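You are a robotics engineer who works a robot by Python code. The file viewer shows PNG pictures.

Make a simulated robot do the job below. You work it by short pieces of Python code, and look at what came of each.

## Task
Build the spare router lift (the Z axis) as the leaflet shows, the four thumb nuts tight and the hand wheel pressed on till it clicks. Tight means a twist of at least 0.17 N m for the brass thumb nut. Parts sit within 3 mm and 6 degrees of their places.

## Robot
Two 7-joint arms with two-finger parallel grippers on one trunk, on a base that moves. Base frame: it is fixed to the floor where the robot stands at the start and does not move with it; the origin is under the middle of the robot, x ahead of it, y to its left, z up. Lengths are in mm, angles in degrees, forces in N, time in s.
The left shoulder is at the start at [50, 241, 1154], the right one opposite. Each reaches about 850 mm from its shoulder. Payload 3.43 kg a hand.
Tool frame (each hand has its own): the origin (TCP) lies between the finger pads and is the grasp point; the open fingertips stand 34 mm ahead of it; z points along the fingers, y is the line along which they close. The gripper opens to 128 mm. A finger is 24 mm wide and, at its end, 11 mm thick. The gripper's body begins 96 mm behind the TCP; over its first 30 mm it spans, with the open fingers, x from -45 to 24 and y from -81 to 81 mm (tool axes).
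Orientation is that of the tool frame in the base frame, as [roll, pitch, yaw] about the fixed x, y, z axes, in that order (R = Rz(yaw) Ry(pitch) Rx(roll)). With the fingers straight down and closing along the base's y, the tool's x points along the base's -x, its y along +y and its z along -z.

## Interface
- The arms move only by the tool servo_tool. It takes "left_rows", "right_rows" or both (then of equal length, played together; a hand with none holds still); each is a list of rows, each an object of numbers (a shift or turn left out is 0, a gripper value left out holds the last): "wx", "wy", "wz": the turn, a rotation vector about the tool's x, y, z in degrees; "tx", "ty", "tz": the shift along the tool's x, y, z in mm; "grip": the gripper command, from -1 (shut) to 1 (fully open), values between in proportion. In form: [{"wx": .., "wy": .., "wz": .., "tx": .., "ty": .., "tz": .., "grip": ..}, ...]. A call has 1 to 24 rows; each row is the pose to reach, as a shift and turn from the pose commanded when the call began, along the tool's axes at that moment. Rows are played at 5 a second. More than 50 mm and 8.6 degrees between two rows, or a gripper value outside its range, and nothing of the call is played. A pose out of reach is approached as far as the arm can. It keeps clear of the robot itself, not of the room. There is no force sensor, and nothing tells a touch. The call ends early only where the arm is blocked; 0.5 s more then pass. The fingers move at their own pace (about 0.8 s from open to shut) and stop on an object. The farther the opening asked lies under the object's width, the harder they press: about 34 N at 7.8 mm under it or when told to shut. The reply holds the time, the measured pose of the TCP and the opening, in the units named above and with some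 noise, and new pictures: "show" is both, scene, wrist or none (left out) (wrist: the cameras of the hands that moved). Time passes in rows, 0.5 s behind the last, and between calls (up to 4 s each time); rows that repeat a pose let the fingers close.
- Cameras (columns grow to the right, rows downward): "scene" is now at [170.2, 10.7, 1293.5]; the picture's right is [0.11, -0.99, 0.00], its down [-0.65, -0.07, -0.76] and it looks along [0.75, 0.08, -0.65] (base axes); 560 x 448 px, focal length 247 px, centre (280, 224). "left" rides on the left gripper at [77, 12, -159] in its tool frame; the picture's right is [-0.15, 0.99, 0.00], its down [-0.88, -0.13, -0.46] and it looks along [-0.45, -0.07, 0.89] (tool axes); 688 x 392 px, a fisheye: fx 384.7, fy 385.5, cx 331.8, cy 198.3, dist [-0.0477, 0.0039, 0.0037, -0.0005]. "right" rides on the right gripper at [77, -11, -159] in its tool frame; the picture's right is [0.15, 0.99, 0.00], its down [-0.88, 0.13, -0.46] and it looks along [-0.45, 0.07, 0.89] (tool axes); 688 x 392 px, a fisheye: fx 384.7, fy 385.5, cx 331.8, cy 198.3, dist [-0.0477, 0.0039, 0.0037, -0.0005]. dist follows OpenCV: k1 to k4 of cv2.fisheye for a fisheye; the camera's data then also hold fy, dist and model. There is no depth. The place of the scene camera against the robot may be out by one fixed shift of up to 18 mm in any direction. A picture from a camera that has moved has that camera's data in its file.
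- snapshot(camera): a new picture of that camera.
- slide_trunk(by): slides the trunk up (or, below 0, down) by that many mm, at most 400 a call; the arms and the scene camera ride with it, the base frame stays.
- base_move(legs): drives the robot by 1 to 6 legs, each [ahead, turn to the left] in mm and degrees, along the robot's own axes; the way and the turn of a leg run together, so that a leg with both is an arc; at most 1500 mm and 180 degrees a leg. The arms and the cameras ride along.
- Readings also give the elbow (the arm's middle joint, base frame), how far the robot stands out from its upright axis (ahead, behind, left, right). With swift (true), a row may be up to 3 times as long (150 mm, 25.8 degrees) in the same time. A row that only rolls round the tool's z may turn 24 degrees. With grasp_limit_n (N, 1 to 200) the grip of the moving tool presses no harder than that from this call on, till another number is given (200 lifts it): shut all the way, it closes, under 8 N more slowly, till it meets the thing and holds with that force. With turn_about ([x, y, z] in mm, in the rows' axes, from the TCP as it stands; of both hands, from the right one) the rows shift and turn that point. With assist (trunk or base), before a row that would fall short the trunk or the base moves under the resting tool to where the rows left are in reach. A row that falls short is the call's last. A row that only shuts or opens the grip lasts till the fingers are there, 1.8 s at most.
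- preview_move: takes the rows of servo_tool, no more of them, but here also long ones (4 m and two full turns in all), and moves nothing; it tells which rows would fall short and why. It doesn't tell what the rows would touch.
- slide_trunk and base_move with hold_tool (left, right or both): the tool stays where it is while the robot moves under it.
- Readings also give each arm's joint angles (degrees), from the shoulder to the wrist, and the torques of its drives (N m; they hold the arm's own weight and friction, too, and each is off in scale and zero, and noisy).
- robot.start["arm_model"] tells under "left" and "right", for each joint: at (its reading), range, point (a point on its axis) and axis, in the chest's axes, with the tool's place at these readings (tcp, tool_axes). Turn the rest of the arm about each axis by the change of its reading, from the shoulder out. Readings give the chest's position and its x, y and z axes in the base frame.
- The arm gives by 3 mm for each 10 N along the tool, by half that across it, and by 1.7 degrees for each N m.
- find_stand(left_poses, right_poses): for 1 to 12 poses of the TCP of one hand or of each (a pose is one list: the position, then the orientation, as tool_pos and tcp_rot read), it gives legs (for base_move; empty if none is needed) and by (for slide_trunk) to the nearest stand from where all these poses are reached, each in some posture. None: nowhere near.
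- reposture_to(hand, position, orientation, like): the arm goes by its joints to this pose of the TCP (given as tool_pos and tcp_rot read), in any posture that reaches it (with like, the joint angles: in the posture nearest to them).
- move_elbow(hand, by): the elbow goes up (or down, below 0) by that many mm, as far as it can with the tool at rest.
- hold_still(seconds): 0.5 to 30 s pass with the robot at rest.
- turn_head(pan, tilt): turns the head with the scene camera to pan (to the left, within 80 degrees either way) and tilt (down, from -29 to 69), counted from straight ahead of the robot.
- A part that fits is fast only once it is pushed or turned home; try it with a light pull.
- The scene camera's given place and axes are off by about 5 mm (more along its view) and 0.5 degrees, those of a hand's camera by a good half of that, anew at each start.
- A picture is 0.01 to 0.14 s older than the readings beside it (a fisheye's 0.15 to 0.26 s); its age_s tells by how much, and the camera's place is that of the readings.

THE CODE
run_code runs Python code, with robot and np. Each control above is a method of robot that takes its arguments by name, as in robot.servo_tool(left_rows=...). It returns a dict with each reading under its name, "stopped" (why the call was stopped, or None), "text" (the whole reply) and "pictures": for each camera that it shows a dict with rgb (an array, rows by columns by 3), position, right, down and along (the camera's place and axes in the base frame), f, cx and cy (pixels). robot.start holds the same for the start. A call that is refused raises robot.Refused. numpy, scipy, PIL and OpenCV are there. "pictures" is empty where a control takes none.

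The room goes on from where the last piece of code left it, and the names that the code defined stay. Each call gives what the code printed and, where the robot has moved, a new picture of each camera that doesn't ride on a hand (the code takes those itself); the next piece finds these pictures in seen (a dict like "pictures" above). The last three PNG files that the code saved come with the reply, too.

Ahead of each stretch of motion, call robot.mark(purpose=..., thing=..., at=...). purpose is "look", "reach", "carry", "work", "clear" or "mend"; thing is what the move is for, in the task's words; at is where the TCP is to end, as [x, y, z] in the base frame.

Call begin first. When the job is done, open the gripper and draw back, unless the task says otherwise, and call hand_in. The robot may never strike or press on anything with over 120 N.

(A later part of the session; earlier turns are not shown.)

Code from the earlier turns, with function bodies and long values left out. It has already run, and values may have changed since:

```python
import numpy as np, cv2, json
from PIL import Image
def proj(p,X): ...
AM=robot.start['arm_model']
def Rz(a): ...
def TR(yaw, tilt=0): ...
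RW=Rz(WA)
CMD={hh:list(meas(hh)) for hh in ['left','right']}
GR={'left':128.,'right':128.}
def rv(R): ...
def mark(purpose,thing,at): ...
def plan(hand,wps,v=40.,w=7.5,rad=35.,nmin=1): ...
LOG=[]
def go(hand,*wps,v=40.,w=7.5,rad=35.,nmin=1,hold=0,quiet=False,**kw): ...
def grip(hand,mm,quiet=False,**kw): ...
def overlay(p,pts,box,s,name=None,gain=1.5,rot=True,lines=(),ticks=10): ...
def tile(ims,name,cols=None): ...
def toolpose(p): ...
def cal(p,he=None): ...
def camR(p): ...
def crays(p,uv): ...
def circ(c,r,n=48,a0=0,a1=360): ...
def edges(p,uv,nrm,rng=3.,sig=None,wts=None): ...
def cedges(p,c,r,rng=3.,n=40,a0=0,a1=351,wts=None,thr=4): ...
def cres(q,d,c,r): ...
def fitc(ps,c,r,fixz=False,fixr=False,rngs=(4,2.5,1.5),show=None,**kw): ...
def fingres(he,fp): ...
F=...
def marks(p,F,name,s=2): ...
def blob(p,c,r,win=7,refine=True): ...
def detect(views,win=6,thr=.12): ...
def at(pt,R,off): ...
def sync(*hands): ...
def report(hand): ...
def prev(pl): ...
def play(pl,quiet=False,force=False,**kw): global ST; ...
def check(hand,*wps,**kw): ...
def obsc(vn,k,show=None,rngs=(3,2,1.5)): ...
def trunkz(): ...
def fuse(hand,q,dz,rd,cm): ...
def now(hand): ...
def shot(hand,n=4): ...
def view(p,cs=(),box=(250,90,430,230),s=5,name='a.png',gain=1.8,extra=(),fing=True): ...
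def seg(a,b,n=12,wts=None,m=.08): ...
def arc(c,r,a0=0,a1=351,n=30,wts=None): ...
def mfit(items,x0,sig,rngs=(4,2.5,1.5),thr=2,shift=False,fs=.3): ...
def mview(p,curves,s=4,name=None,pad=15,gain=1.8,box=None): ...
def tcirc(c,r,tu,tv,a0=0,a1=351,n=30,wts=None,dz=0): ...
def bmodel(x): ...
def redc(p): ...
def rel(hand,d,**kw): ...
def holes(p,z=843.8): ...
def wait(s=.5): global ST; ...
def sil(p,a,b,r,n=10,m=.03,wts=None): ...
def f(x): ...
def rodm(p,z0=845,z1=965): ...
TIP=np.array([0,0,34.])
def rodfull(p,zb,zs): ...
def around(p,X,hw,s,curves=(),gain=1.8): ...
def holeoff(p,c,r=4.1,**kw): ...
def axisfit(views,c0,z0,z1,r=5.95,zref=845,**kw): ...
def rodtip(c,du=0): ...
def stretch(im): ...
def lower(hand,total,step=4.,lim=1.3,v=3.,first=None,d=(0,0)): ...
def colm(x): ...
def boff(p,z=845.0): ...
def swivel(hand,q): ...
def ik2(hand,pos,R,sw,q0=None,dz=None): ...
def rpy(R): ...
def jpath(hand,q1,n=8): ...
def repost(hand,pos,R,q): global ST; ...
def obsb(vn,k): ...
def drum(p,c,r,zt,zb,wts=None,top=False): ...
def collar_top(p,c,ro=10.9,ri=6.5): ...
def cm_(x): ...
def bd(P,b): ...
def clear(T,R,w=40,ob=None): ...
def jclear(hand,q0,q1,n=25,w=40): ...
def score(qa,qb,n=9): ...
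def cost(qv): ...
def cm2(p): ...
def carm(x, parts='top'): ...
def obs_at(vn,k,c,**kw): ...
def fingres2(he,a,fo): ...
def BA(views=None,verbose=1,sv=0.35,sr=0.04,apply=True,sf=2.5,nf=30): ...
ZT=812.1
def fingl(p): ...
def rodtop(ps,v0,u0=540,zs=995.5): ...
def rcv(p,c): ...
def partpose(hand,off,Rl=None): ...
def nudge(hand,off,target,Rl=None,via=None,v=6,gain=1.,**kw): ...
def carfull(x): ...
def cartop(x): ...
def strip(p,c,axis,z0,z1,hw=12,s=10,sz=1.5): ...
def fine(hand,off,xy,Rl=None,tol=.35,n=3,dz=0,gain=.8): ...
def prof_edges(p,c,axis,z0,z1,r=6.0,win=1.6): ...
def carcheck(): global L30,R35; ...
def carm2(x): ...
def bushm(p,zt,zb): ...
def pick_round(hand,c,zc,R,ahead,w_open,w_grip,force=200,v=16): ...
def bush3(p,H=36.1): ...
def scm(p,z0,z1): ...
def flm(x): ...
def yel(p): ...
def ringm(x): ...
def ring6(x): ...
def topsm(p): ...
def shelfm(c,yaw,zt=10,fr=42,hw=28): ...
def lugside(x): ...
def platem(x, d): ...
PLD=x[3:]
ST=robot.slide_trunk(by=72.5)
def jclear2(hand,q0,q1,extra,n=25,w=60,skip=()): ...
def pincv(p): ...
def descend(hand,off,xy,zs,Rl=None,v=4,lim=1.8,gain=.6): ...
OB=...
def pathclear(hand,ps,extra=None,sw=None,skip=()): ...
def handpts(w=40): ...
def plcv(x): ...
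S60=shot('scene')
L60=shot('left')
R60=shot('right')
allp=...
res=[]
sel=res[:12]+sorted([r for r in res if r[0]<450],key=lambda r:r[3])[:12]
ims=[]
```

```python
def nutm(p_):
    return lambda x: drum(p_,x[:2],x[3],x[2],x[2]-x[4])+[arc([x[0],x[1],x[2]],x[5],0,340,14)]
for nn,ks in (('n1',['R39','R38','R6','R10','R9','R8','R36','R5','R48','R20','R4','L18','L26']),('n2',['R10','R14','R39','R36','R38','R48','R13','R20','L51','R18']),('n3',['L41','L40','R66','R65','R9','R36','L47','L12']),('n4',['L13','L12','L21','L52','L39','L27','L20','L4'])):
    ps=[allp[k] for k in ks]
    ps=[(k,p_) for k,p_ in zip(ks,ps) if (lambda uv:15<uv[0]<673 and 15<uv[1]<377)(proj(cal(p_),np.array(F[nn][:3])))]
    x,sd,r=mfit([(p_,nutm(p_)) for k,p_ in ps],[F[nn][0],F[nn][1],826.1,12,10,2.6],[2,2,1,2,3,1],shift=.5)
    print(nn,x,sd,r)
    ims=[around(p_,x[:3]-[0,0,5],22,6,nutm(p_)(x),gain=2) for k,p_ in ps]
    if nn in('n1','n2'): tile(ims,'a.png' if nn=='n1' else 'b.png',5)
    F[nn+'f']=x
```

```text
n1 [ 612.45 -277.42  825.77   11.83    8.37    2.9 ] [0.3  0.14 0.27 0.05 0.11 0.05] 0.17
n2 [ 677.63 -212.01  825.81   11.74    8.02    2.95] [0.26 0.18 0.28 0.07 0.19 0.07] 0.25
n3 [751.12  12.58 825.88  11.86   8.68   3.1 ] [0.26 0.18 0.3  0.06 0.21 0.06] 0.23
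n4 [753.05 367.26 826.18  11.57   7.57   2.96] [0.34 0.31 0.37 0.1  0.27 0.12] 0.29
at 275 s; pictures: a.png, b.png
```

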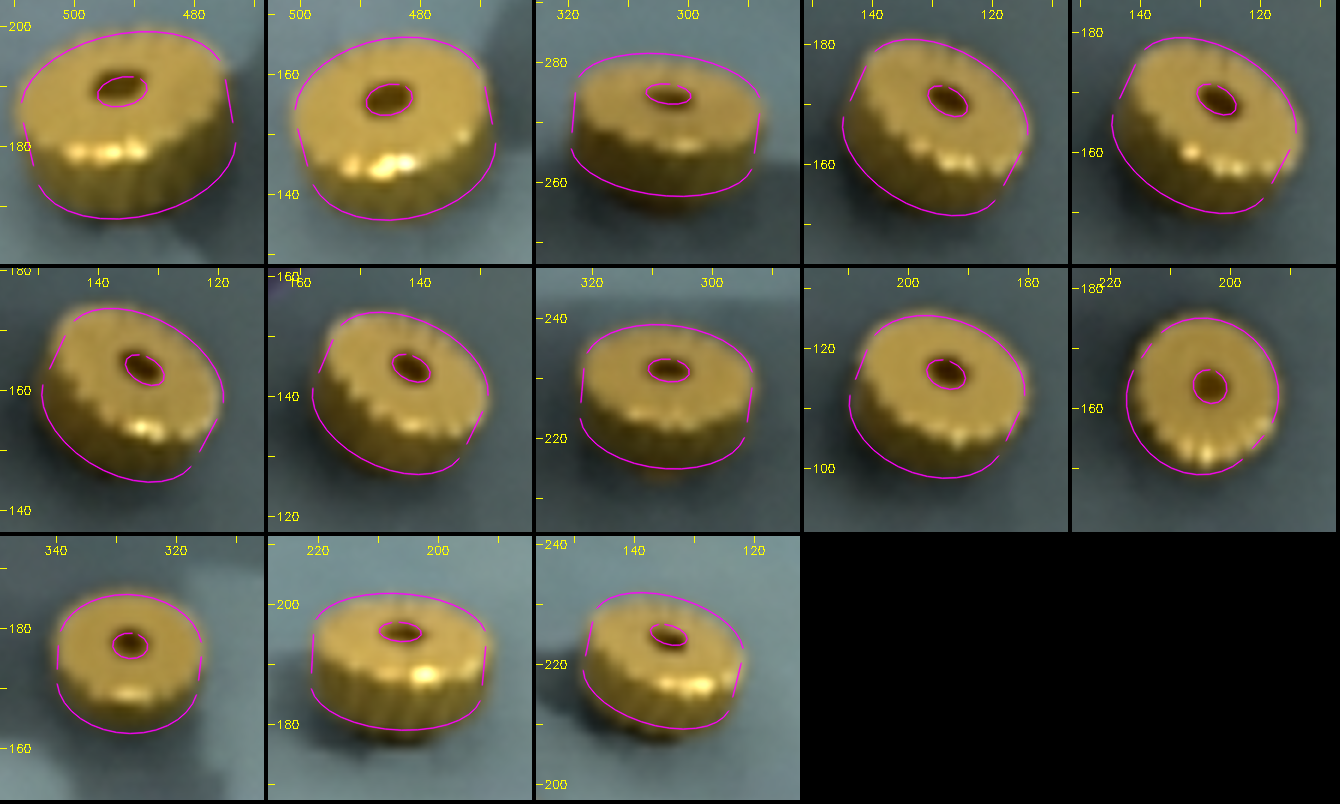

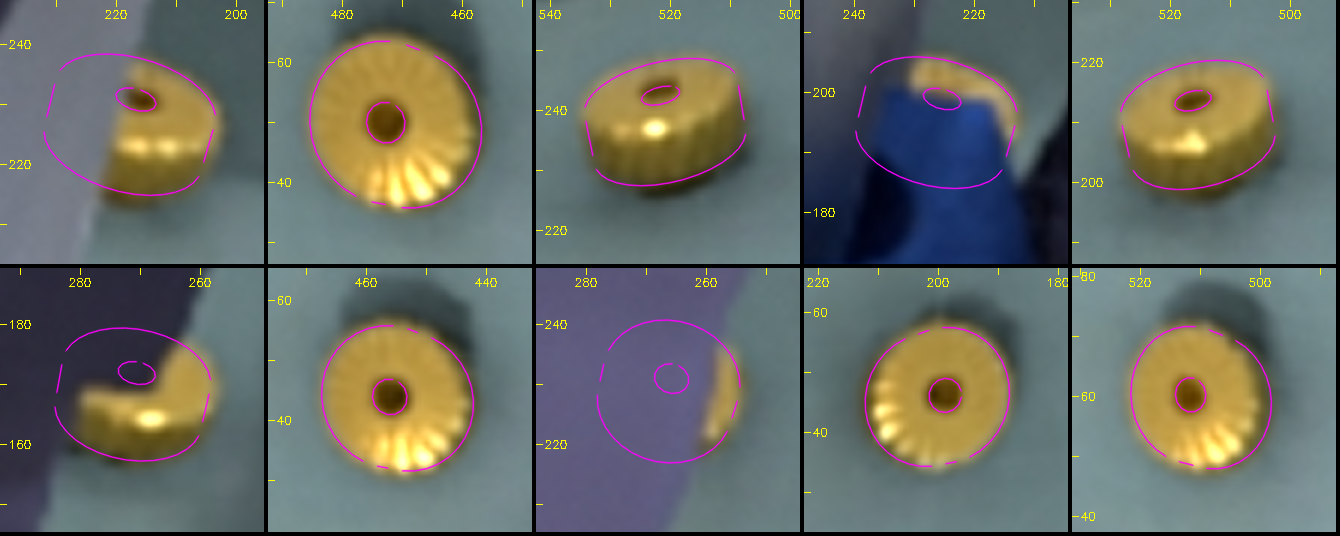

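```python
r=robot.snapshot(camera='right');print([k for k in r.keys()]);print(r['text'][:600])
print([ (round(l[1]),l[7][6]) for l in LOG if l[0]=='right'][-40:])
for nn in ('n1','n2'):
    c=F[nn+'f']
    for yaw in (-20,-10,0,10,30,60,75,90):
        R=TR(yaw,0);T=at([c[0],c[1],815],R,TIP)
        q,e,el,s=ik2('right',T,R,swivel('right',ST['right_joint angles']))
        print(nn,yaw,np.round(q),e,{k:round(v) for k,v in clear(T,R,40).items() if v<50})
for st in ((573,-107.7),(572.9,-155.7)):
    q=None
    for yaw in (70,60,0,-90,-180,-260,-270):
        R=TR(yaw,0);T=at([st[0],st[1],1011],R,TIP)
        q,e,el,s=ik2('right',T,R,swivel('right',ST['right_joint angles']),q)
        print(st,yaw,np.round(q),e)
print(swivel('right',ST['right_joint angles']),AM['right']['range'])
```

```text
['stopped', 'text', 'taken', 'pictures']
taken
[(149, -0.16), (150, -0.03), (152, 0.0), (154, -0.01), (156, -0.04), (158, -0.06), (161, -0.08), (164, -0.04), (166, -0.1), (168, 0.04), (169, -0.06), (174, -0.03), (175, -0.05), (177, -0.1), (181, -0.07), (184, -0.04), (186, 0.01), (188, -0.1), (189, -0.06), (190, -0.15), (194, -0.02), (195, -0.03), (196, -0.1), (200, -0.11), (203, -0.04), (204, -0.03), (205, 0.01), (206, -0.07), (207, -0.09), (209, -0.09), (211, -0.03), (261, -0.03), (263, 0.03), (264, -0.08), (268, -0.02), (270, -0.04), (271, -0.02), (272, -0.05), (274, -0.12), (275, -0.13)]
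n1 -20 [  94.   32. -122.   89.  -86.   60. -105.] 0.0 {'frame': 5, 'lsR': 16, 'st': 47}
n1 -10 [  94.   32. -122.   89.  -86.   60. -115.] 0.0 {'frame': 20, 'lsR': 29, 'st': 37}
n1 0 [  94.   32. -122.   89.  -86.   60. -125.] 0.0 {'frame': 5, 'lsR': 42, 'st': 30}
n1 10 [  94.   32. -122.   89.  -86.   60. -135.] 0.0 {'frame': 0, 'lsR': 29, 'st': 33}
n1 30 [  94.   32. -122.   89.  -86.   60. -155.] 0.0 {'frame': 8, 'lsR': 15, 'st': 34}
n1 60 [  99.   29. -130.   96.  -91.   54. -171.] 30.4 {'frame': 0, 'lsR': 13, 'st': 33}
n1 75 [ 108.   21. -146.  103.  -94.   38. -171.] 57.7 {'frame': 8, 'lsR': 14}
n1 90 [ 108.   21. -146.  108. -107.   39. -171.] 82.0 {'frame': 29, 'lsR': 36}
n2 -20 [  89.   15. -119.   65.  -77.   63. -113.] 0.0 {'frame': 3, 'lsR': 16, 'st': 13}
n2 -10 [  89.   15. -119.   65.  -77.   63. -123.] 0.0 {'frame': 0, 'lsR': 19, 'st': 12}
n2 0 [  89.   15. -119.   65.  -77.   63. -133.] 0.0 {'frame': 0, 'lsR': 23, 'st': 18}
n2 10 [  89.   15. -119.   65.  -77.   63. -143.] 0.0 {'frame': 0, 'lsR': 13, 'st': 33, 'stand': 49}
n2 30 [  89.   15. -119.   65.  -77.   63. -163.] 0.0 {'frame': 25, 'lsR': 43, 'st': 35}
n2 60 [  92.   18. -122.   81.  -90.   59. -171.] 50.0 {'frame': 5, 'lsR': 44, 'st': 30}
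n2 75 [ 103.   12. -139.   90.  -91.   43. -171.] 80.7 {'frame': 9, 'lsR': 43, 'st': 25}
n2 90 [ 106.    9. -146.   96. -100.   34. -171.] 103.0 {'frame': 5, 'lsR': 48, 'st': 13}
(573, -107.7) 70 [  96.   15.  -88.   92.  -85.   93. -171.] 10.0
(573, -107.7) 60 [ 113.   13. -109.   90.  -67.   77. -169.] 0.0
(573, -107.7) 0 [ 113.   13. -109.   90.  -67.   77. -109.] 0.0
(573, -107.7) -90 [ 113.   13. -109.   90.  -67.   77.  -19.] 0.0
(573, -107.7) -180 [ 113.   13. -109.   90.  -67.   77.   71.] 0.0
(573, -107.7) -260 [ 113.   13. -109.   90.  -67.   77.  151.] 0.0
(573, -107.7) -270 [ 113.   13. -109.   90.  -67.   77.  161.] 0.0
(572.9, -155.7) 70 [  94.   23.  -86.   99.  -87.   96. -171.] 17.4
(572.9, -155.7) 60 [ 115.   20. -112.   96.  -68.   76. -171.] 0.0
(572.9, -155.7) 0 [ 115.   20. -112.   96.  -68.   76. -111.] 0.0
(572.9, -155.7) -90 [ 115.   20. -112.   96.  -68.   76.  -21.] 0.0
(572.9, -155.7) -180 [ 115.   20. -112.   96.  -68.   76.   69.] 0.0
(572.9, -155.7) -260 [ 115.   20. -112.   96.  -68.   76.  149.] 0.0
(572.9, -155.7) -270 [ 115.   20. -112.   96.  -68.   76.  159.] 0.0
25.109998152512567 [[-66.0, 170.0], [-23.0, 147.0], [-147.0, 147.0], [2.0, 144.0], [-164.0, 164.0], [-115.0, 115.0], [-172.0, 172.0]]
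at 275 s; pictures: none, as the robot has not moved
```

```python
c=F['n1f'];RN=TR(-10,0)
T1=at([c[0],c[1],815.],RN,TIP)
wps=[([548,-135,1118],TR(0,4),34),([622,-296,1112],TR(-8,0),40),([618,-286,960],RN,40),(T1+[0,0,48],RN,40),(T1+[0,0,22],RN,40)]
ps=plan('right',wps,v=42,rad=40);print(len(ps));m=pathclear('right',ps[2:])
if m>8:
    mark('reach','first thumb nut',T1)
    play({'right':ps});wait()
    RA1=shot('right')
    tile([around(RA1,c[:3]-[0,0,5],70,5,nutm(RA1)(c),gain=2)],'a.png')
    x,sd,r=mfit([(RA1,nutm(RA1))],c,[2,2,.05,.05,.3,.1]);print(x,sd,r)
```

```text
14
{'frame': 20, 'frame/arm': 22, 'lsR': 22, 'st': 37} elbow v max -430 q end [97, 32, -122, 91, -84, 61, -115]
right t278.5 pos [ 611.43 -278.6   871.58] err [-1.02 -1.18  0.58] rot [-0.2   0.17  0.25] w 39.5 q [96, 33, -120, 91, -85, 63, -115] elb [443, -487, 1242]
[ 612.91 -277.18  825.77   12.17    1.7     3.24] [0.11 0.07 0.06 0.08 0.74 0.1 ] 0.16
at 279 s; pictures: scene, a.png
```

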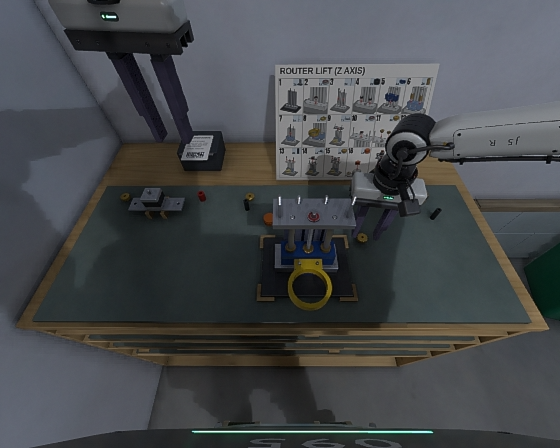

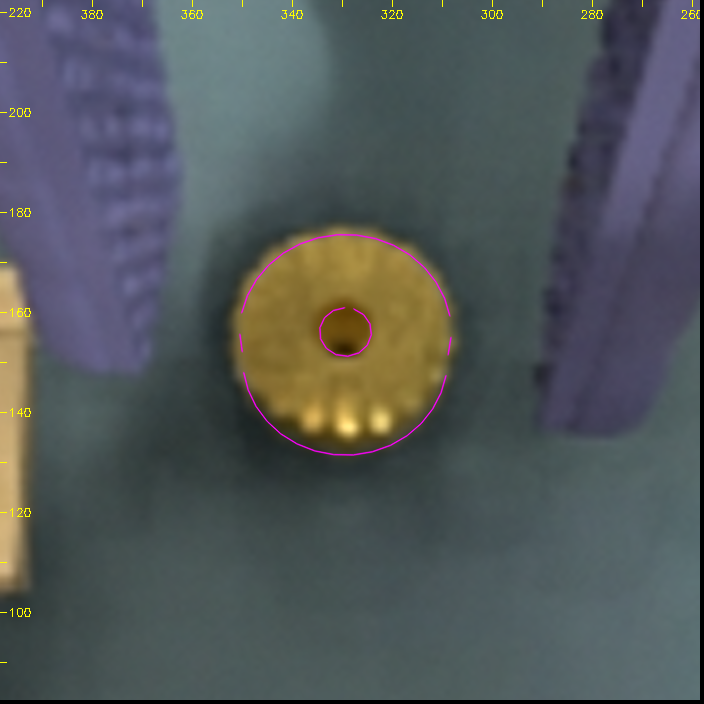

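```python
c1=np.array([612.8,-277.25])
e=now('right')[0]-CMD['right'][0]
T1=at([c1[0],c1[1],814.6],RN,TIP)
go('right',(T1-e*[1,1,1]+[0,0,12],RN,36),(T1-e,RN,34),v=14,rad=4)
print(now('right')[0]-T1)
```

```text
right t280.3 pos [ 612.89 -276.58  848.02] err [-1.05 -0.36  0.43] rot [-0.13 -0.29  0.29] w 34.5 q [93, 32, -121, 89, -87, 60, -114] elb [450, -482, 1233]
[ 0.09  0.67 -0.58]
at 280 s; pictures: scene
```

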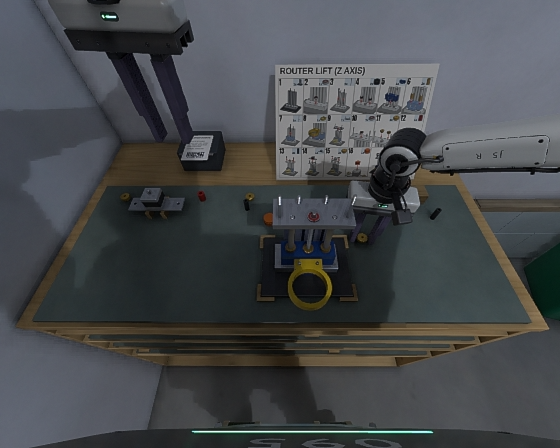

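```python
grip('right',0,grasp_limit_n=15);wait()
RA2=shot('right')
T,R=now('right')
x,sd,r=mfit([(RA2,lambda x:[arc([x[0],x[1],826.],x[2],0,350,36),arc([x[0],x[1],826.],x[3],0,340,18)])],[c1[0],c1[1],12.3,3.1],[2,2,.5,.3]);print(x,sd,r)
NB=R.T@(np.array([x[0],x[1],ZT])-T);print('nut bottom in tool',NB)
tile([around(RA2,[x[0],x[1],823],70,5,[arc([x[0],x[1],826.],x[2]),arc([x[0],x[1],826.],x[3])],gain=2)],'a.png')
```

```text
right t281.5 pos [ 612.89 -276.59  848.04] err [-1.05 -0.37  0.45] rot [-0.13 -0.29  0.29] w 22.7 q [93, 32, -121, 89, -87, 60, -114] elb [450, -482, 1233]
[ 612.37 -276.81   12.27    3.39] [0.08 0.09 0.08 0.11] 0.28
nut bottom in tool [ 0.82  0.24 35.94]
at 282 s; pictures: scene, a.png
```

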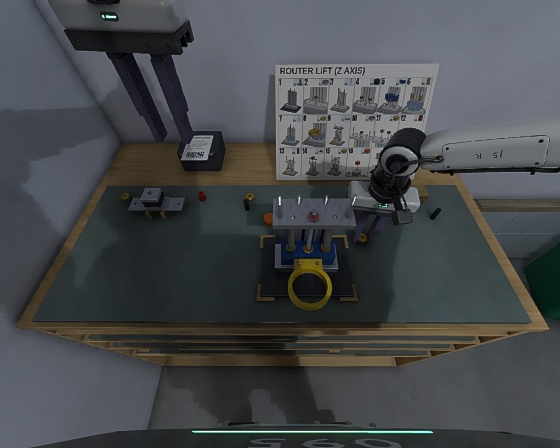

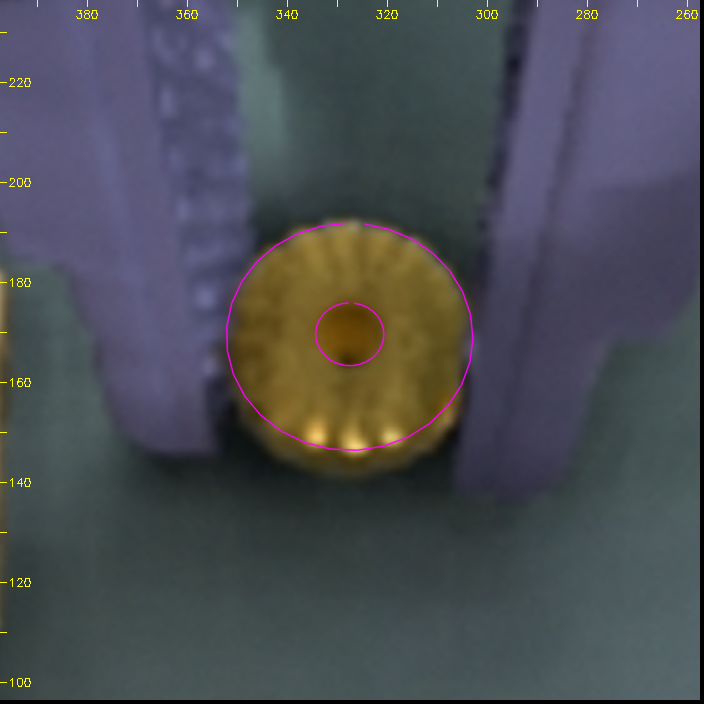

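```python
OB['lsR']=([536,-196,1008],[543,-189,1060]);OB['lsL']=([536,-76,1008],[543,-69,1060])
SR=np.array([572.9,-155.7]);SL=np.array([573.0,-107.7])
R52=TR(52,0);T=now('right')[0];p0=CMD['right'][0]
tg=at([SR[0],SR[1],1029],R52,NB)
wps=[(p0+[1,-2,40],RN,0),([618,-286,975],RN,0),([608,-240,1092],TR(20,0),0),(tg+[0,0,26],R52,0),(tg,R52,0)]
ps=plan('right',wps,v=42,w=8,rad=30);print(len(ps));m=pathclear('right',[(a,b,23) for a,b,c_ in ps],skip=('st',))
if m>10:
    mark('carry','first thumb nut',at([SR[0],SR[1],1018],R52,NB))
    play({'right':ps});wait()
    RA3=shot('right');LA3=shot('left');SA3=shot('scene')
    print(partpose('right',NB))
    T,R=now('right');nb=T+R@NB
    cv_=lambda p_:[arc(nb+[0,0,14],12.2),arc([*SR,1022],3),arc([*SR,1007.8],3),arc([*SL,1022],3),arc([*SL,1007.8],3)]
    tile([around(RA3,[*SR,1025],80,4.5,cv_(RA3),gain=2),around(LA3,[*SR,1025],45,8,cv_(LA3),gain=2)],'a.png')
```

```text
14
{'frame': 19, 'frame/arm': 20, 'lsR': 24} elbow v max -423 q end [115, 21, -109, 95, -67, 79, -164]
right t285.3 pos [ 572.26 -155.34 1064.13] err [-1.33 -0.14 -0.81] rot [ 0.28 -0.15 -0.02] w 22.7 q [110, 22, -103, 96, -72, 83, -162] elb [455, -434, 1328]
(array([ 571.23, -155.98, 1027.51]), None)
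at 286 s; pictures: scene, a.png
```

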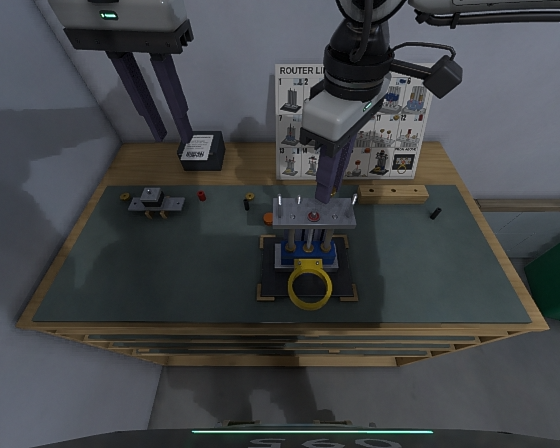

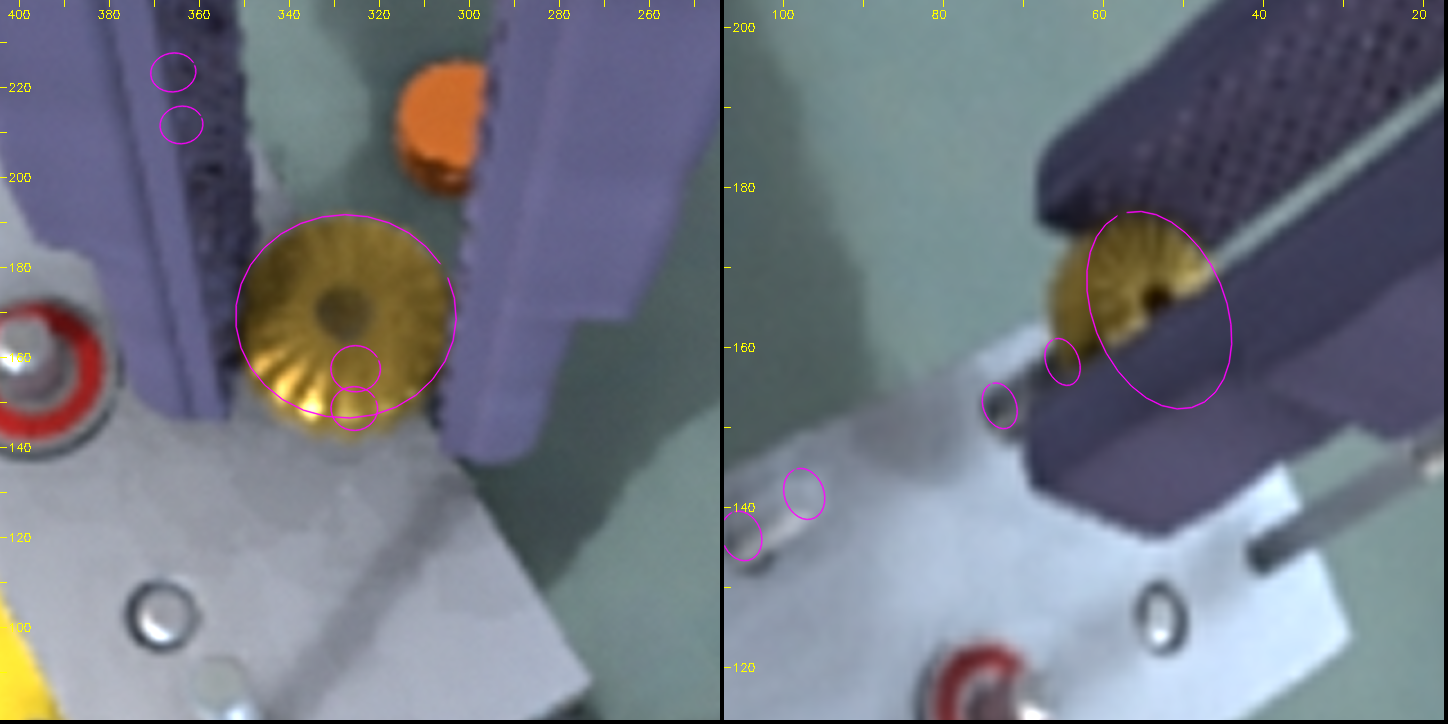

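```python
print(PLD)
Image.fromarray(np.clip(RA3['rgb']*1.4,0,255).astype(np.uint8)[::-1,::-1]).resize((1376,784),Image.LANCZOS).save('b.png')
```

```text
[42.   17.11 70.01 32.88  4.24  3.54]
at 286 s; pictures: b.png
```

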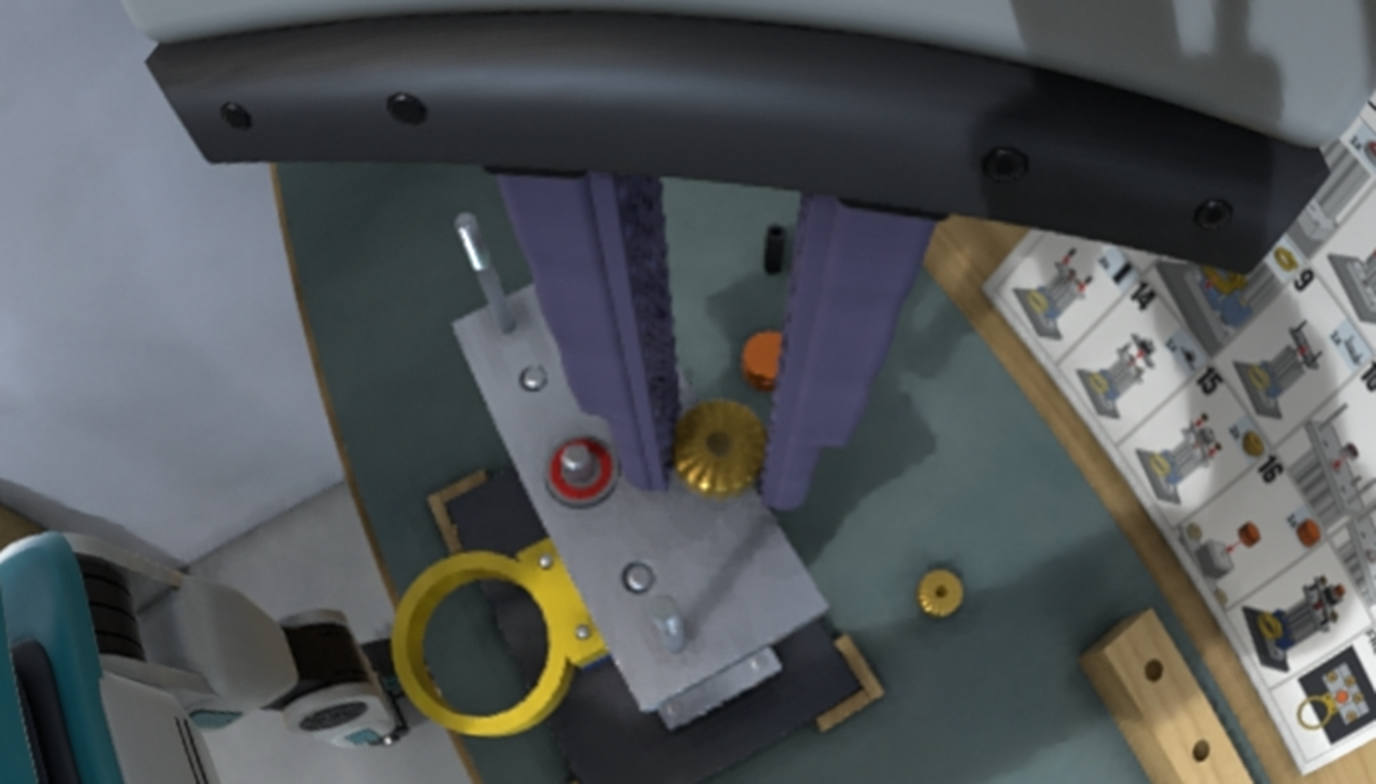

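```python
def plfit(p_,sel,x0=(539.4,-132.2,995.8,-0.2,0,0),sig=(2,2,.5,.5,.05,.05)):
    m=lambda x:[c_ for i,c_ in enumerate(platem(x,PLD)) if i in sel]
    x,sd,r=mfit([(p_,m)],x0,sig,rngs=(3,2,1.5));return x,sd,r,m(x)
x,sd,r,cv_=plfit(RA3,(0,1,5,8,9,10));print(x,sd,r)
Rm=Rz(x[3]);print('studs',[x[:2]+(Rm@[33.1,s*24,0])[:2] for s in (1,-1)])
mview(RA3,cv_,3,'a.png',gain=1.5)
T,R=now('right');nb=T+R@NB
x2,sd,r=mfit([(RA3,lambda x:[arc([x[0],x[1],nb[2]+13.9],x[2],0,350,36),arc([x[0],x[1],nb[2]+13.9],x[3],0,340,18)])],[nb[0],nb[1],12.3,3.1],[2,2,.5,.3]);print(nb,x2,sd,r)
for k in ('R69','R68','R67','R60'):
    xx=plfit(globals()[k],(0,1,5,6,8,10));print(k,xx[0],xx[2])
```

```text
[ 538.73 -131.97  995.55   -0.4     0.     -0.  ] [0.11 0.19 0.46 0.14 0.06 0.06] 0.58
studs [array([ 572. , -108.2]), array([ 571.66, -156.2 ])]
[ 571.23 -155.98 1027.51] [ 571.19 -156.03   12.19    3.16] [0.09 0.11 0.09 0.11] 0.3
R69 [ 539.4  -131.92  995.78   -0.07   -0.01    0.02] 0.55
R68 [ 539.59 -132.24  995.67   -0.27   -0.01    0.01] 0.43
R67 [ 539.54 -132.25  996.21   -0.2    -0.      0.  ] 0.45
R60 [ 539.4  -131.92  995.78   -0.07   -0.01    0.02] 0.55
at 286 s; pictures: a.png
```

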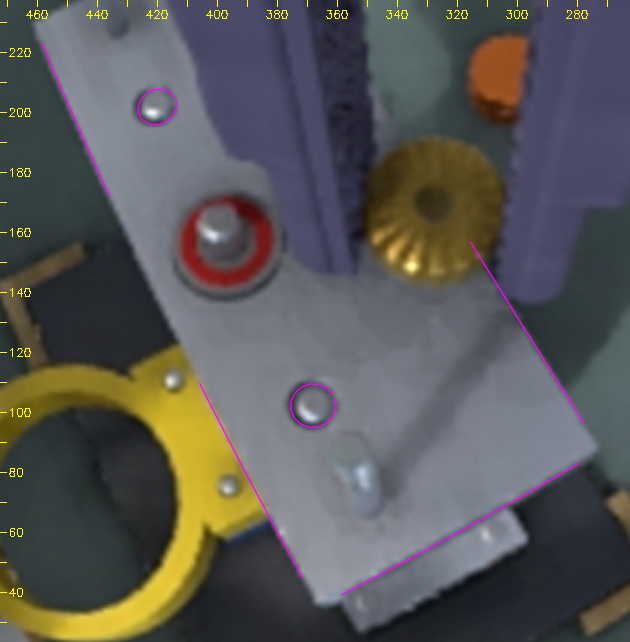

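```python
ok=descend('right',NB,(571.9,-155.9),[1022.5,1020,1017.5,1015],lim=1.2,gain=.7);print(ok)
wait();LA4=shot('left');RA4=shot('right')
T,R=now('right');nb=T+R@NB;print(nb,T-CMD['right'][0])
cv_=[arc(nb+[0,0,13.9],12.2),arc(nb+[0,0,13.9],3.1)]
tile([around(RA4,nb+[0,0,10],60,6,cv_,gain=2),around(LA4,nb+[0,0,6],45,8,cv_,gain=2)],'a.png')
```

```text
to 1022.5 part [ 572.76 -156.   1023.01] rot None err [-0.7  -0.46 -0.98]
to 1020 part [ 573.24 -156.03 1021.12] rot None err [ 0.38 -0.52  0.14]
to 1017.5 part [ 572.1  -156.1  1016.61] rot None err [ 0.19 -0.31 -0.75]
to 1015 part [ 572.35 -156.52 1015.67] rot None err [ 0.46 -0.71 -0.08]
True
[ 572.45 -156.21 1015.66] [ 0.54 -0.44 -0.1 ]
at 289 s; pictures: scene, a.png
```

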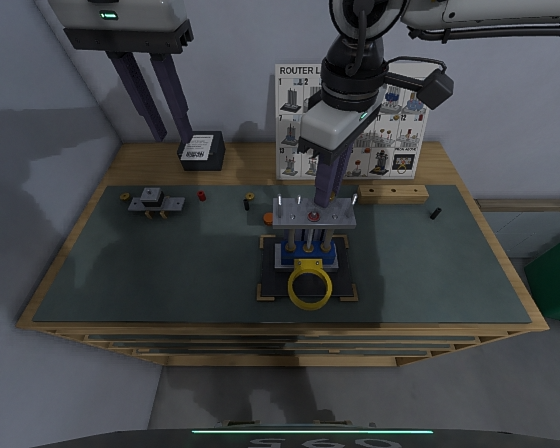

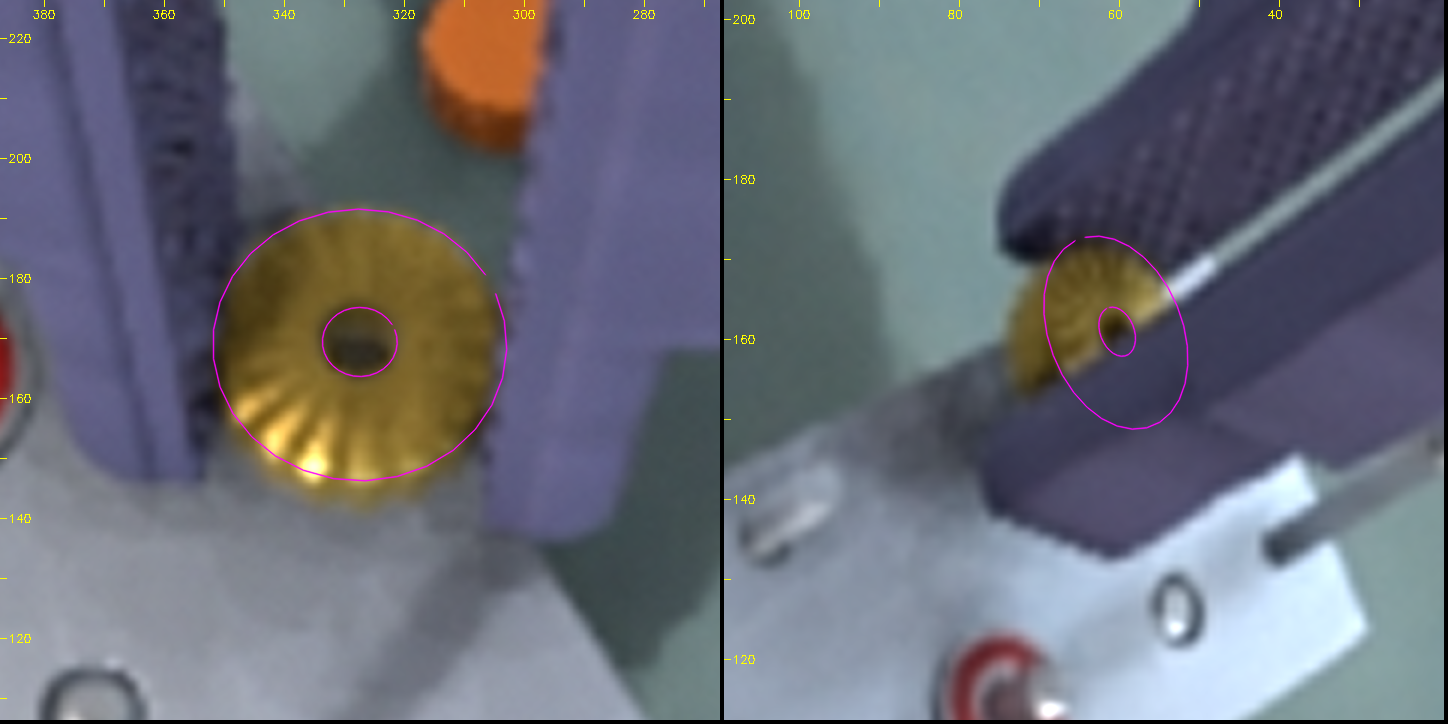

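```python
hit=lower('right',8,step=2.5,lim=1.0)
T,R=now('right');nb=T+R@NB;print(hit,nb,T-CMD['right'][0],ST['right_joint torques'])
wait();RA5=shot('right');T,R=now('right');nb=T+R@NB
cv_=[arc(nb+[0,0,13.9],12.2),arc(nb+[0,0,13.9],3.1)]
tile([around(RA5,nb+[0,0,10],60,6,cv_,gain=2)],'a.png')
```

```text
down 2.5 z 1048.5 err [ 0.02 -1.2  -0.67] rot [-0.17  0.17 -0.02]
down 5.0 z 1048.3 err [ 0.43 -0.91  1.64] rot [-0.07 -0.01 -0.09]
True [ 572.27 -156.65 1012.39] [ 0.43 -0.91  1.64] [11.76, -1.48, 4.17, -0.22, 0.57, 0.07, -0.03]
at 292 s; pictures: scene, a.png
```

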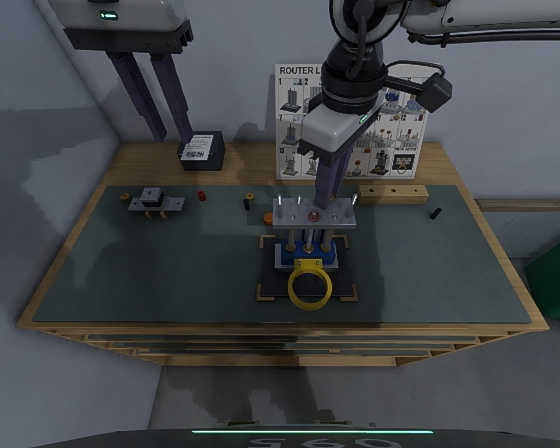

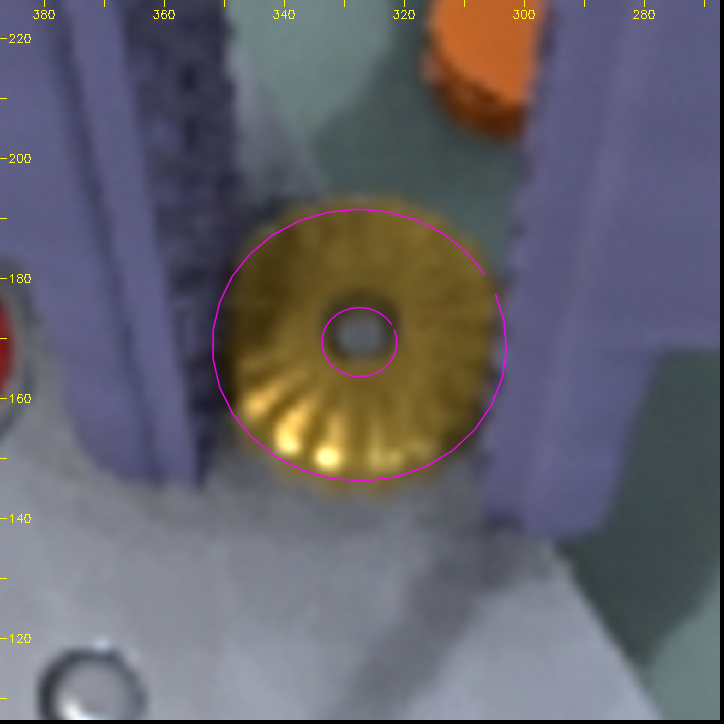

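```python
def rollposes(hand,deg,dz=0,dxy=(0,0),w=22.,g=None):
    """clockwise (from above) for deg>0, eased"""
    p0,R0_=CMD[hand];n=max(1,int(np.ceil(abs(deg)/w+(1 if abs(deg)>w else 0))))
    wt=np.ones(n)
    if n>2: wt[0]=wt[-1]=.5
    s=np.cumsum(wt)/wt.sum()
    return [(p0+np.array([dxy[0],dxy[1],dz])*k,Rz(-deg*k)@R0_,GR[hand] if g is None else g) for k in s]
def yawof(R): return np.degrees(np.arctan2(-R[1,0],-R[0,0]))
def stat(hand,off=None,n=0):
    tq=[ST[hand+'_joint torques']]
    for i in range(n): wait();tq.append(ST[hand+'_joint torques'])
    T,R=now(hand);tq=np.array(tq)
    print('t%.1f'%ST['clock'],'T',T,'err',T-CMD[hand][0],'rot',rv(R@CMD[hand][1].T),'j7',ST[hand+'_joint angles'][6],'w',ST[hand+'_gripper_width'],'tq7',tq[:,6],'tq',tq.mean(0))
mark('work','first thumb nut',CMD['right'][0]-[0,0,2])
try:
    play({'right':rollposes('right',120,-0.5)},quiet=True)
except robot.Refused as e: print('refused',e)
stat('right',n=1)
RA6=shot('right');T,R=now('right');nb=T+R@NB
cv_=[arc(nb+[0,0,13.9],12.2),arc(nb+[0,0,13.9],3.1)]
tile([around(RA6,nb+[0,0,10],60,6,cv_,gain=2)],'a.png')
```

```text
t293.8 T [ 572.51 -156.1  1047.59] err [-0.01 -0.9   1.39] rot [ 0.06 -0.29 -0.24] j7 -44.9 w 22.0 tq7 [-0.01 -0.01] tq [10.8  -1.31  2.63 -0.64  0.5   0.42 -0.01]
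at 294 s; pictures: scene, a.png
```

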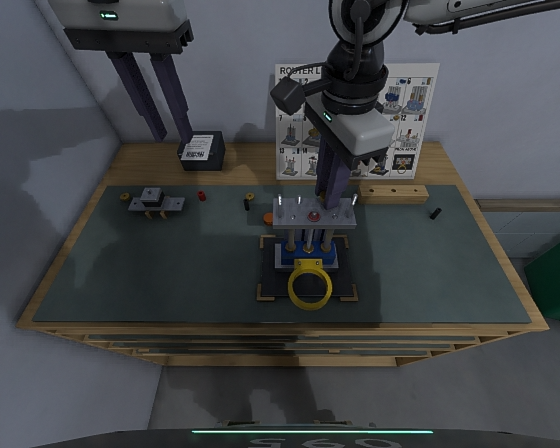

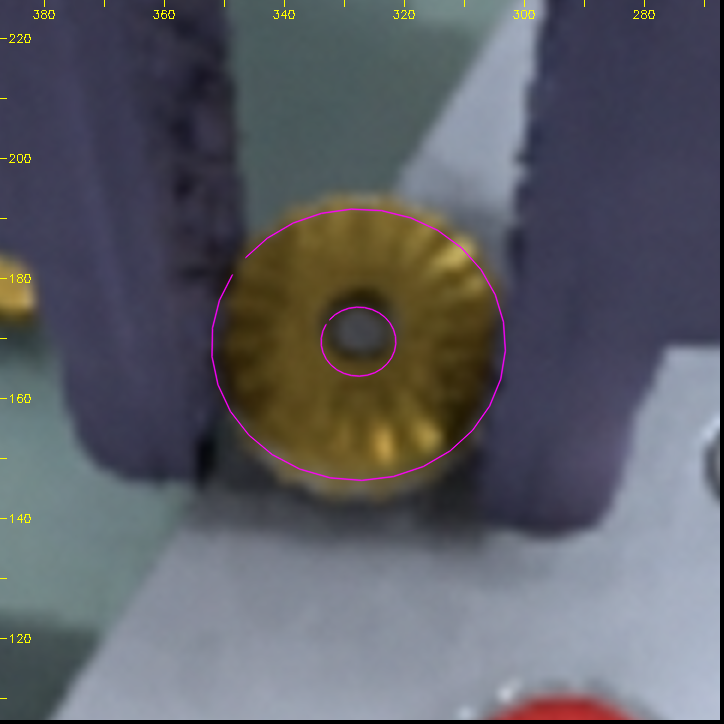

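```python
play({'right':rollposes('right',205,-0.7)},quiet=True)
stat('right',n=1)
RA7=shot('right');LA7=shot('left');T,R=now('right');nb=T+R@NB
cv_=[arc(nb+[0,0,13.9],12.2),arc(nb+[0,0,13.9],3.1)]
tile([around(RA7,nb+[0,0,10],60,6,cv_,gain=2),around(LA7,nb+[0,0,6],45,8,cv_,gain=2)],'a.png')
```

```text
Traceback (most recent call last):
  File "code150", line 1, in <module>
    play({'right':rollposes('right',205,-0.7)},quiet=True)
    ~~~~^^^^^^^^^^^^^^^^^^^^^^^^^^^^^^^^^^^^^^^^^^^^^^^^^^
  File "code19", line 17, in play
    if 'every row is in reach' not in t: raise RuntimeError('not played: '+t)
                                         ^^^^^^^^^^^^^^^^^^^^^^^^^^^^^^^^^^^^
RuntimeError: not played: right hand would fall short: row 10, 11 (row 10: joint 7 at its end (1 is at the shoulder); short by 1.0 mm and 31.0 degrees; another posture of the arm reaches the last pose; with assist the robot looks for a place from which the rows are in reach)
at 294 s; pictures: scene
```

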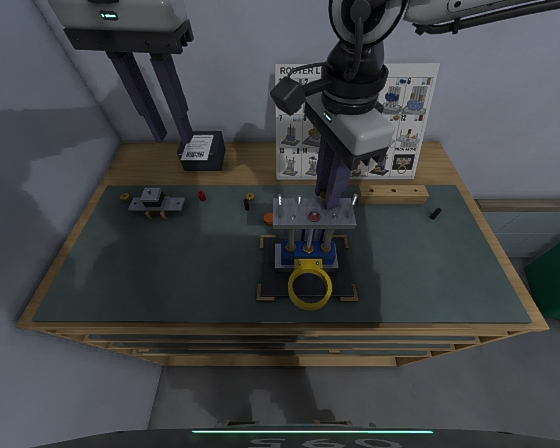

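```python
def torows(hand,poses):
    p0,R0_=CMD[hand];rows=[];last=np.zeros(3)
    for p,R,gmm in poses:
        t=R0_.T@(p-p0);wv=rv(R0_.T@R);a=np.linalg.norm(wv)
        if a>1e-6:
            alt=wv*(a-360)/a
            if np.linalg.norm(alt-last)<np.linalg.norm(wv-last): wv=alt
        last=wv
        rows.append(dict(tx=float(t[0]),ty=float(t[1]),tz=float(t[2]),wx=float(wv[0]),wy=float(wv[1]),wz=float(wv[2]),grip=float(np.clip(gmm/64-1,-1,1))))
    return rows
for d in (170,195,205,212):
    ps=rollposes('right',d,-0.7);print(d,[round(r['wz']) for r in torows('right',ps)],prev({'right':ps}))
```

```text
170 [11, 32, 53, 74, 96, 117, 138, 159, 170] every row is in reach
195 [11, 33, 54, 76, 98, 119, 141, 162, 184, 195] every row is in reach
205 [10, 31, 51, 72, 92, 113, 133, 154, 174, 195, 205] every row is in reach
212 [11, 32, 53, 74, 95, 117, 138, 159, 180, 201, 212] every row is in reach
at 294 s; pictures: scene
```

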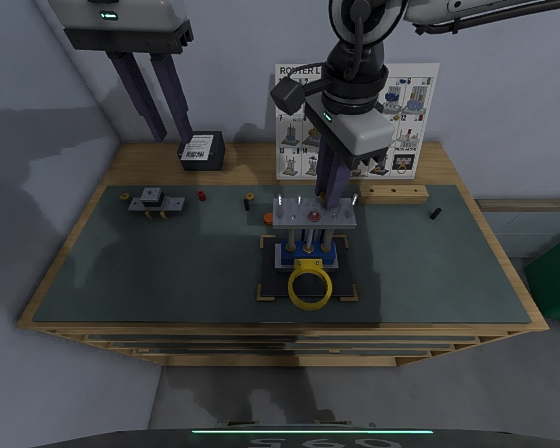

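```python
play({'right':rollposes('right',200,-0.7)},quiet=True)
stat('right',n=1)
RA7=shot('right');LA7=shot('left');T,R=now('right');nb=T+R@NB
cv_=[arc(nb+[0,0,13.9],12.2),arc(nb+[0,0,13.9],3.1)]
tile([around(RA7,nb+[0,0,10],60,6,cv_,gain=2),around(LA7,nb+[0,0,6],45,8,cv_,gain=2)],'a.png')
```

```text
t296.8 T [ 573.36 -156.12 1047.18] err [ 0.84 -0.92  1.69] rot [-0.12 -0.08 -0.29] j7 146.0 w 22.0 tq7 [ 0.04 -0.09] tq [10.04 -1.19  2.7  -1.6   0.56 -0.02 -0.02]
at 297 s; pictures: scene, a.png
```

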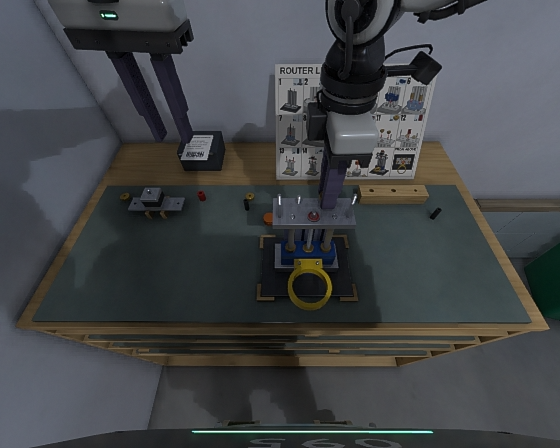

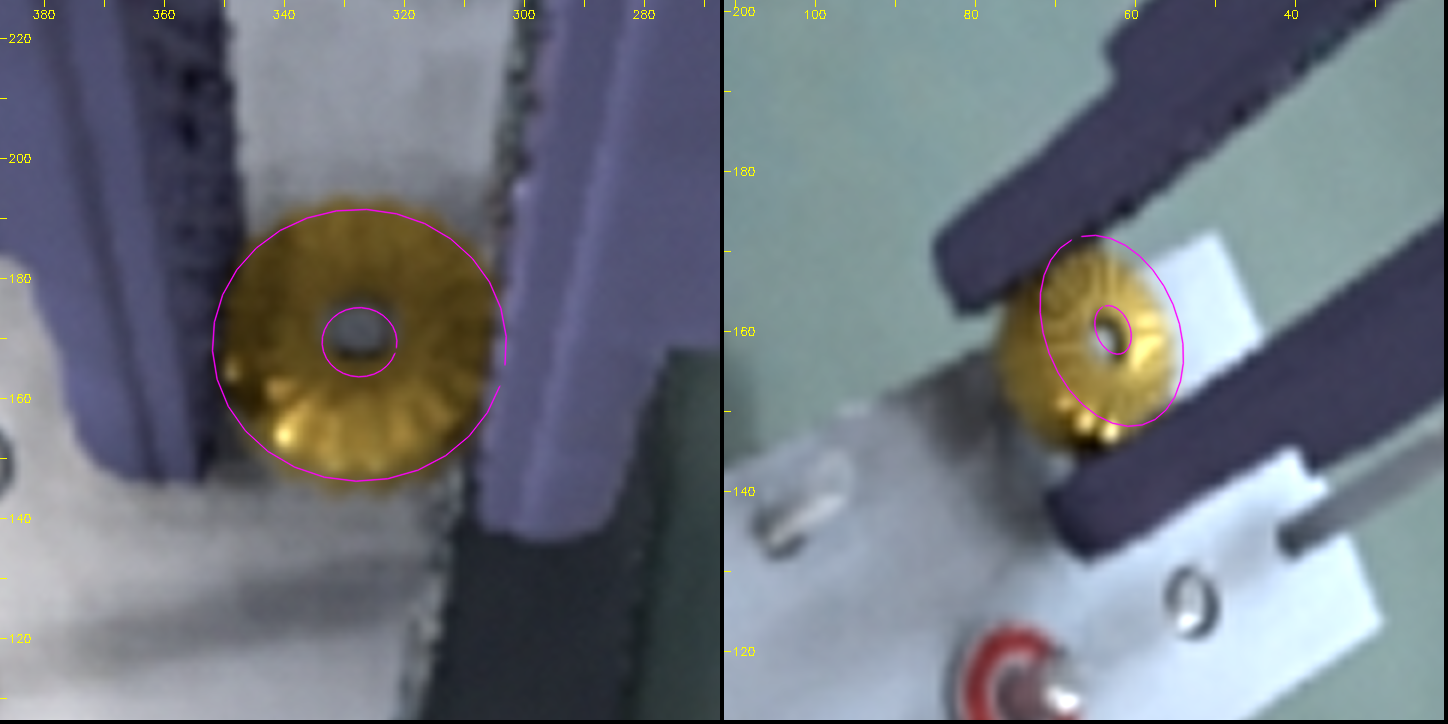

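```python
def rollfrom(p0,R0_,deg,dp,g,w=23.):
    n=max(1,int(np.ceil(abs(deg)/w+(1 if abs(deg)>w else 0))));wt=np.ones(n)
    if n>2: wt[0]=wt[-1]=.5
    s=np.cumsum(wt)/wt.sum()
    return [(p0+np.array(dp,float)*k,Rz(-deg*k)@R0_,g) for k in s]
def rewind(hand,deg,to,wopen=32,**kw):
    p0,R0_=CMD[hand]
    ps=[(p0,R0_,wopen)]+rollfrom(p0,R0_,-deg,np.array(to,float)-p0,wopen);ps.append((ps[-1][0],ps[-1][1],0))
    play({hand:ps},quiet=True,**kw)
def screw(hand,deg,dz,w=23.,**kw):
    p0,R0_=CMD[hand];play({hand:rollfrom(p0,R0_,deg,[0,0,dz],0,w)},quiet=True,**kw)
print(RW.T@np.array(ST['right_elbow']),ST['right_joint angles'])
rewind('right',310,[572.8,-155.5,1046.6]);stat('right')
screw('right',310,-1.0);stat('right',n=1)
RA8=shot('right');LA8=shot('left')
cv_=[arc([*SR,1021.8],12.2),arc([*SR,1021.8],3.1)]
tile([around(RA8,[*SR,1020],60,6,cv_,gain=2),around(LA8,[*SR,1018],45,8,cv_,gain=2)],'a.png')
print(RW.T@np.array(ST['right_elbow']),ST['right_joint angles'])
```

```text
[ 415.57 -372.02 1419.8 ] [130.8, 10.7, -132.8, 96.0, -47.2, 60.7, 146.0]
t301.9 T [ 572.55 -156.77 1046.55] err [-0.25 -1.27 -0.05] rot [ 0.19  0.07 -0.02] j7 -150.3 w 22.3 tq7 [-0.08] tq [12.65 -1.3   4.97 -0.77  0.03  0.02 -0.08]
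t305.9 T [ 572.53 -156.59 1045.54] err [-0.27 -1.09 -0.06] rot [-0.13 -0.25  0.05] j7 146.6 w 22.5 tq7 [-0.08 -0.05] tq [11.4  -1.17  3.22 -1.9   0.57  0.28 -0.07]
[ 419.04 -379.62 1414.  ] [130.3, 11.3, -132.1, 96.5, -48.5, 60.9, 146.6]
at 306 s; pictures: scene, a.png
```

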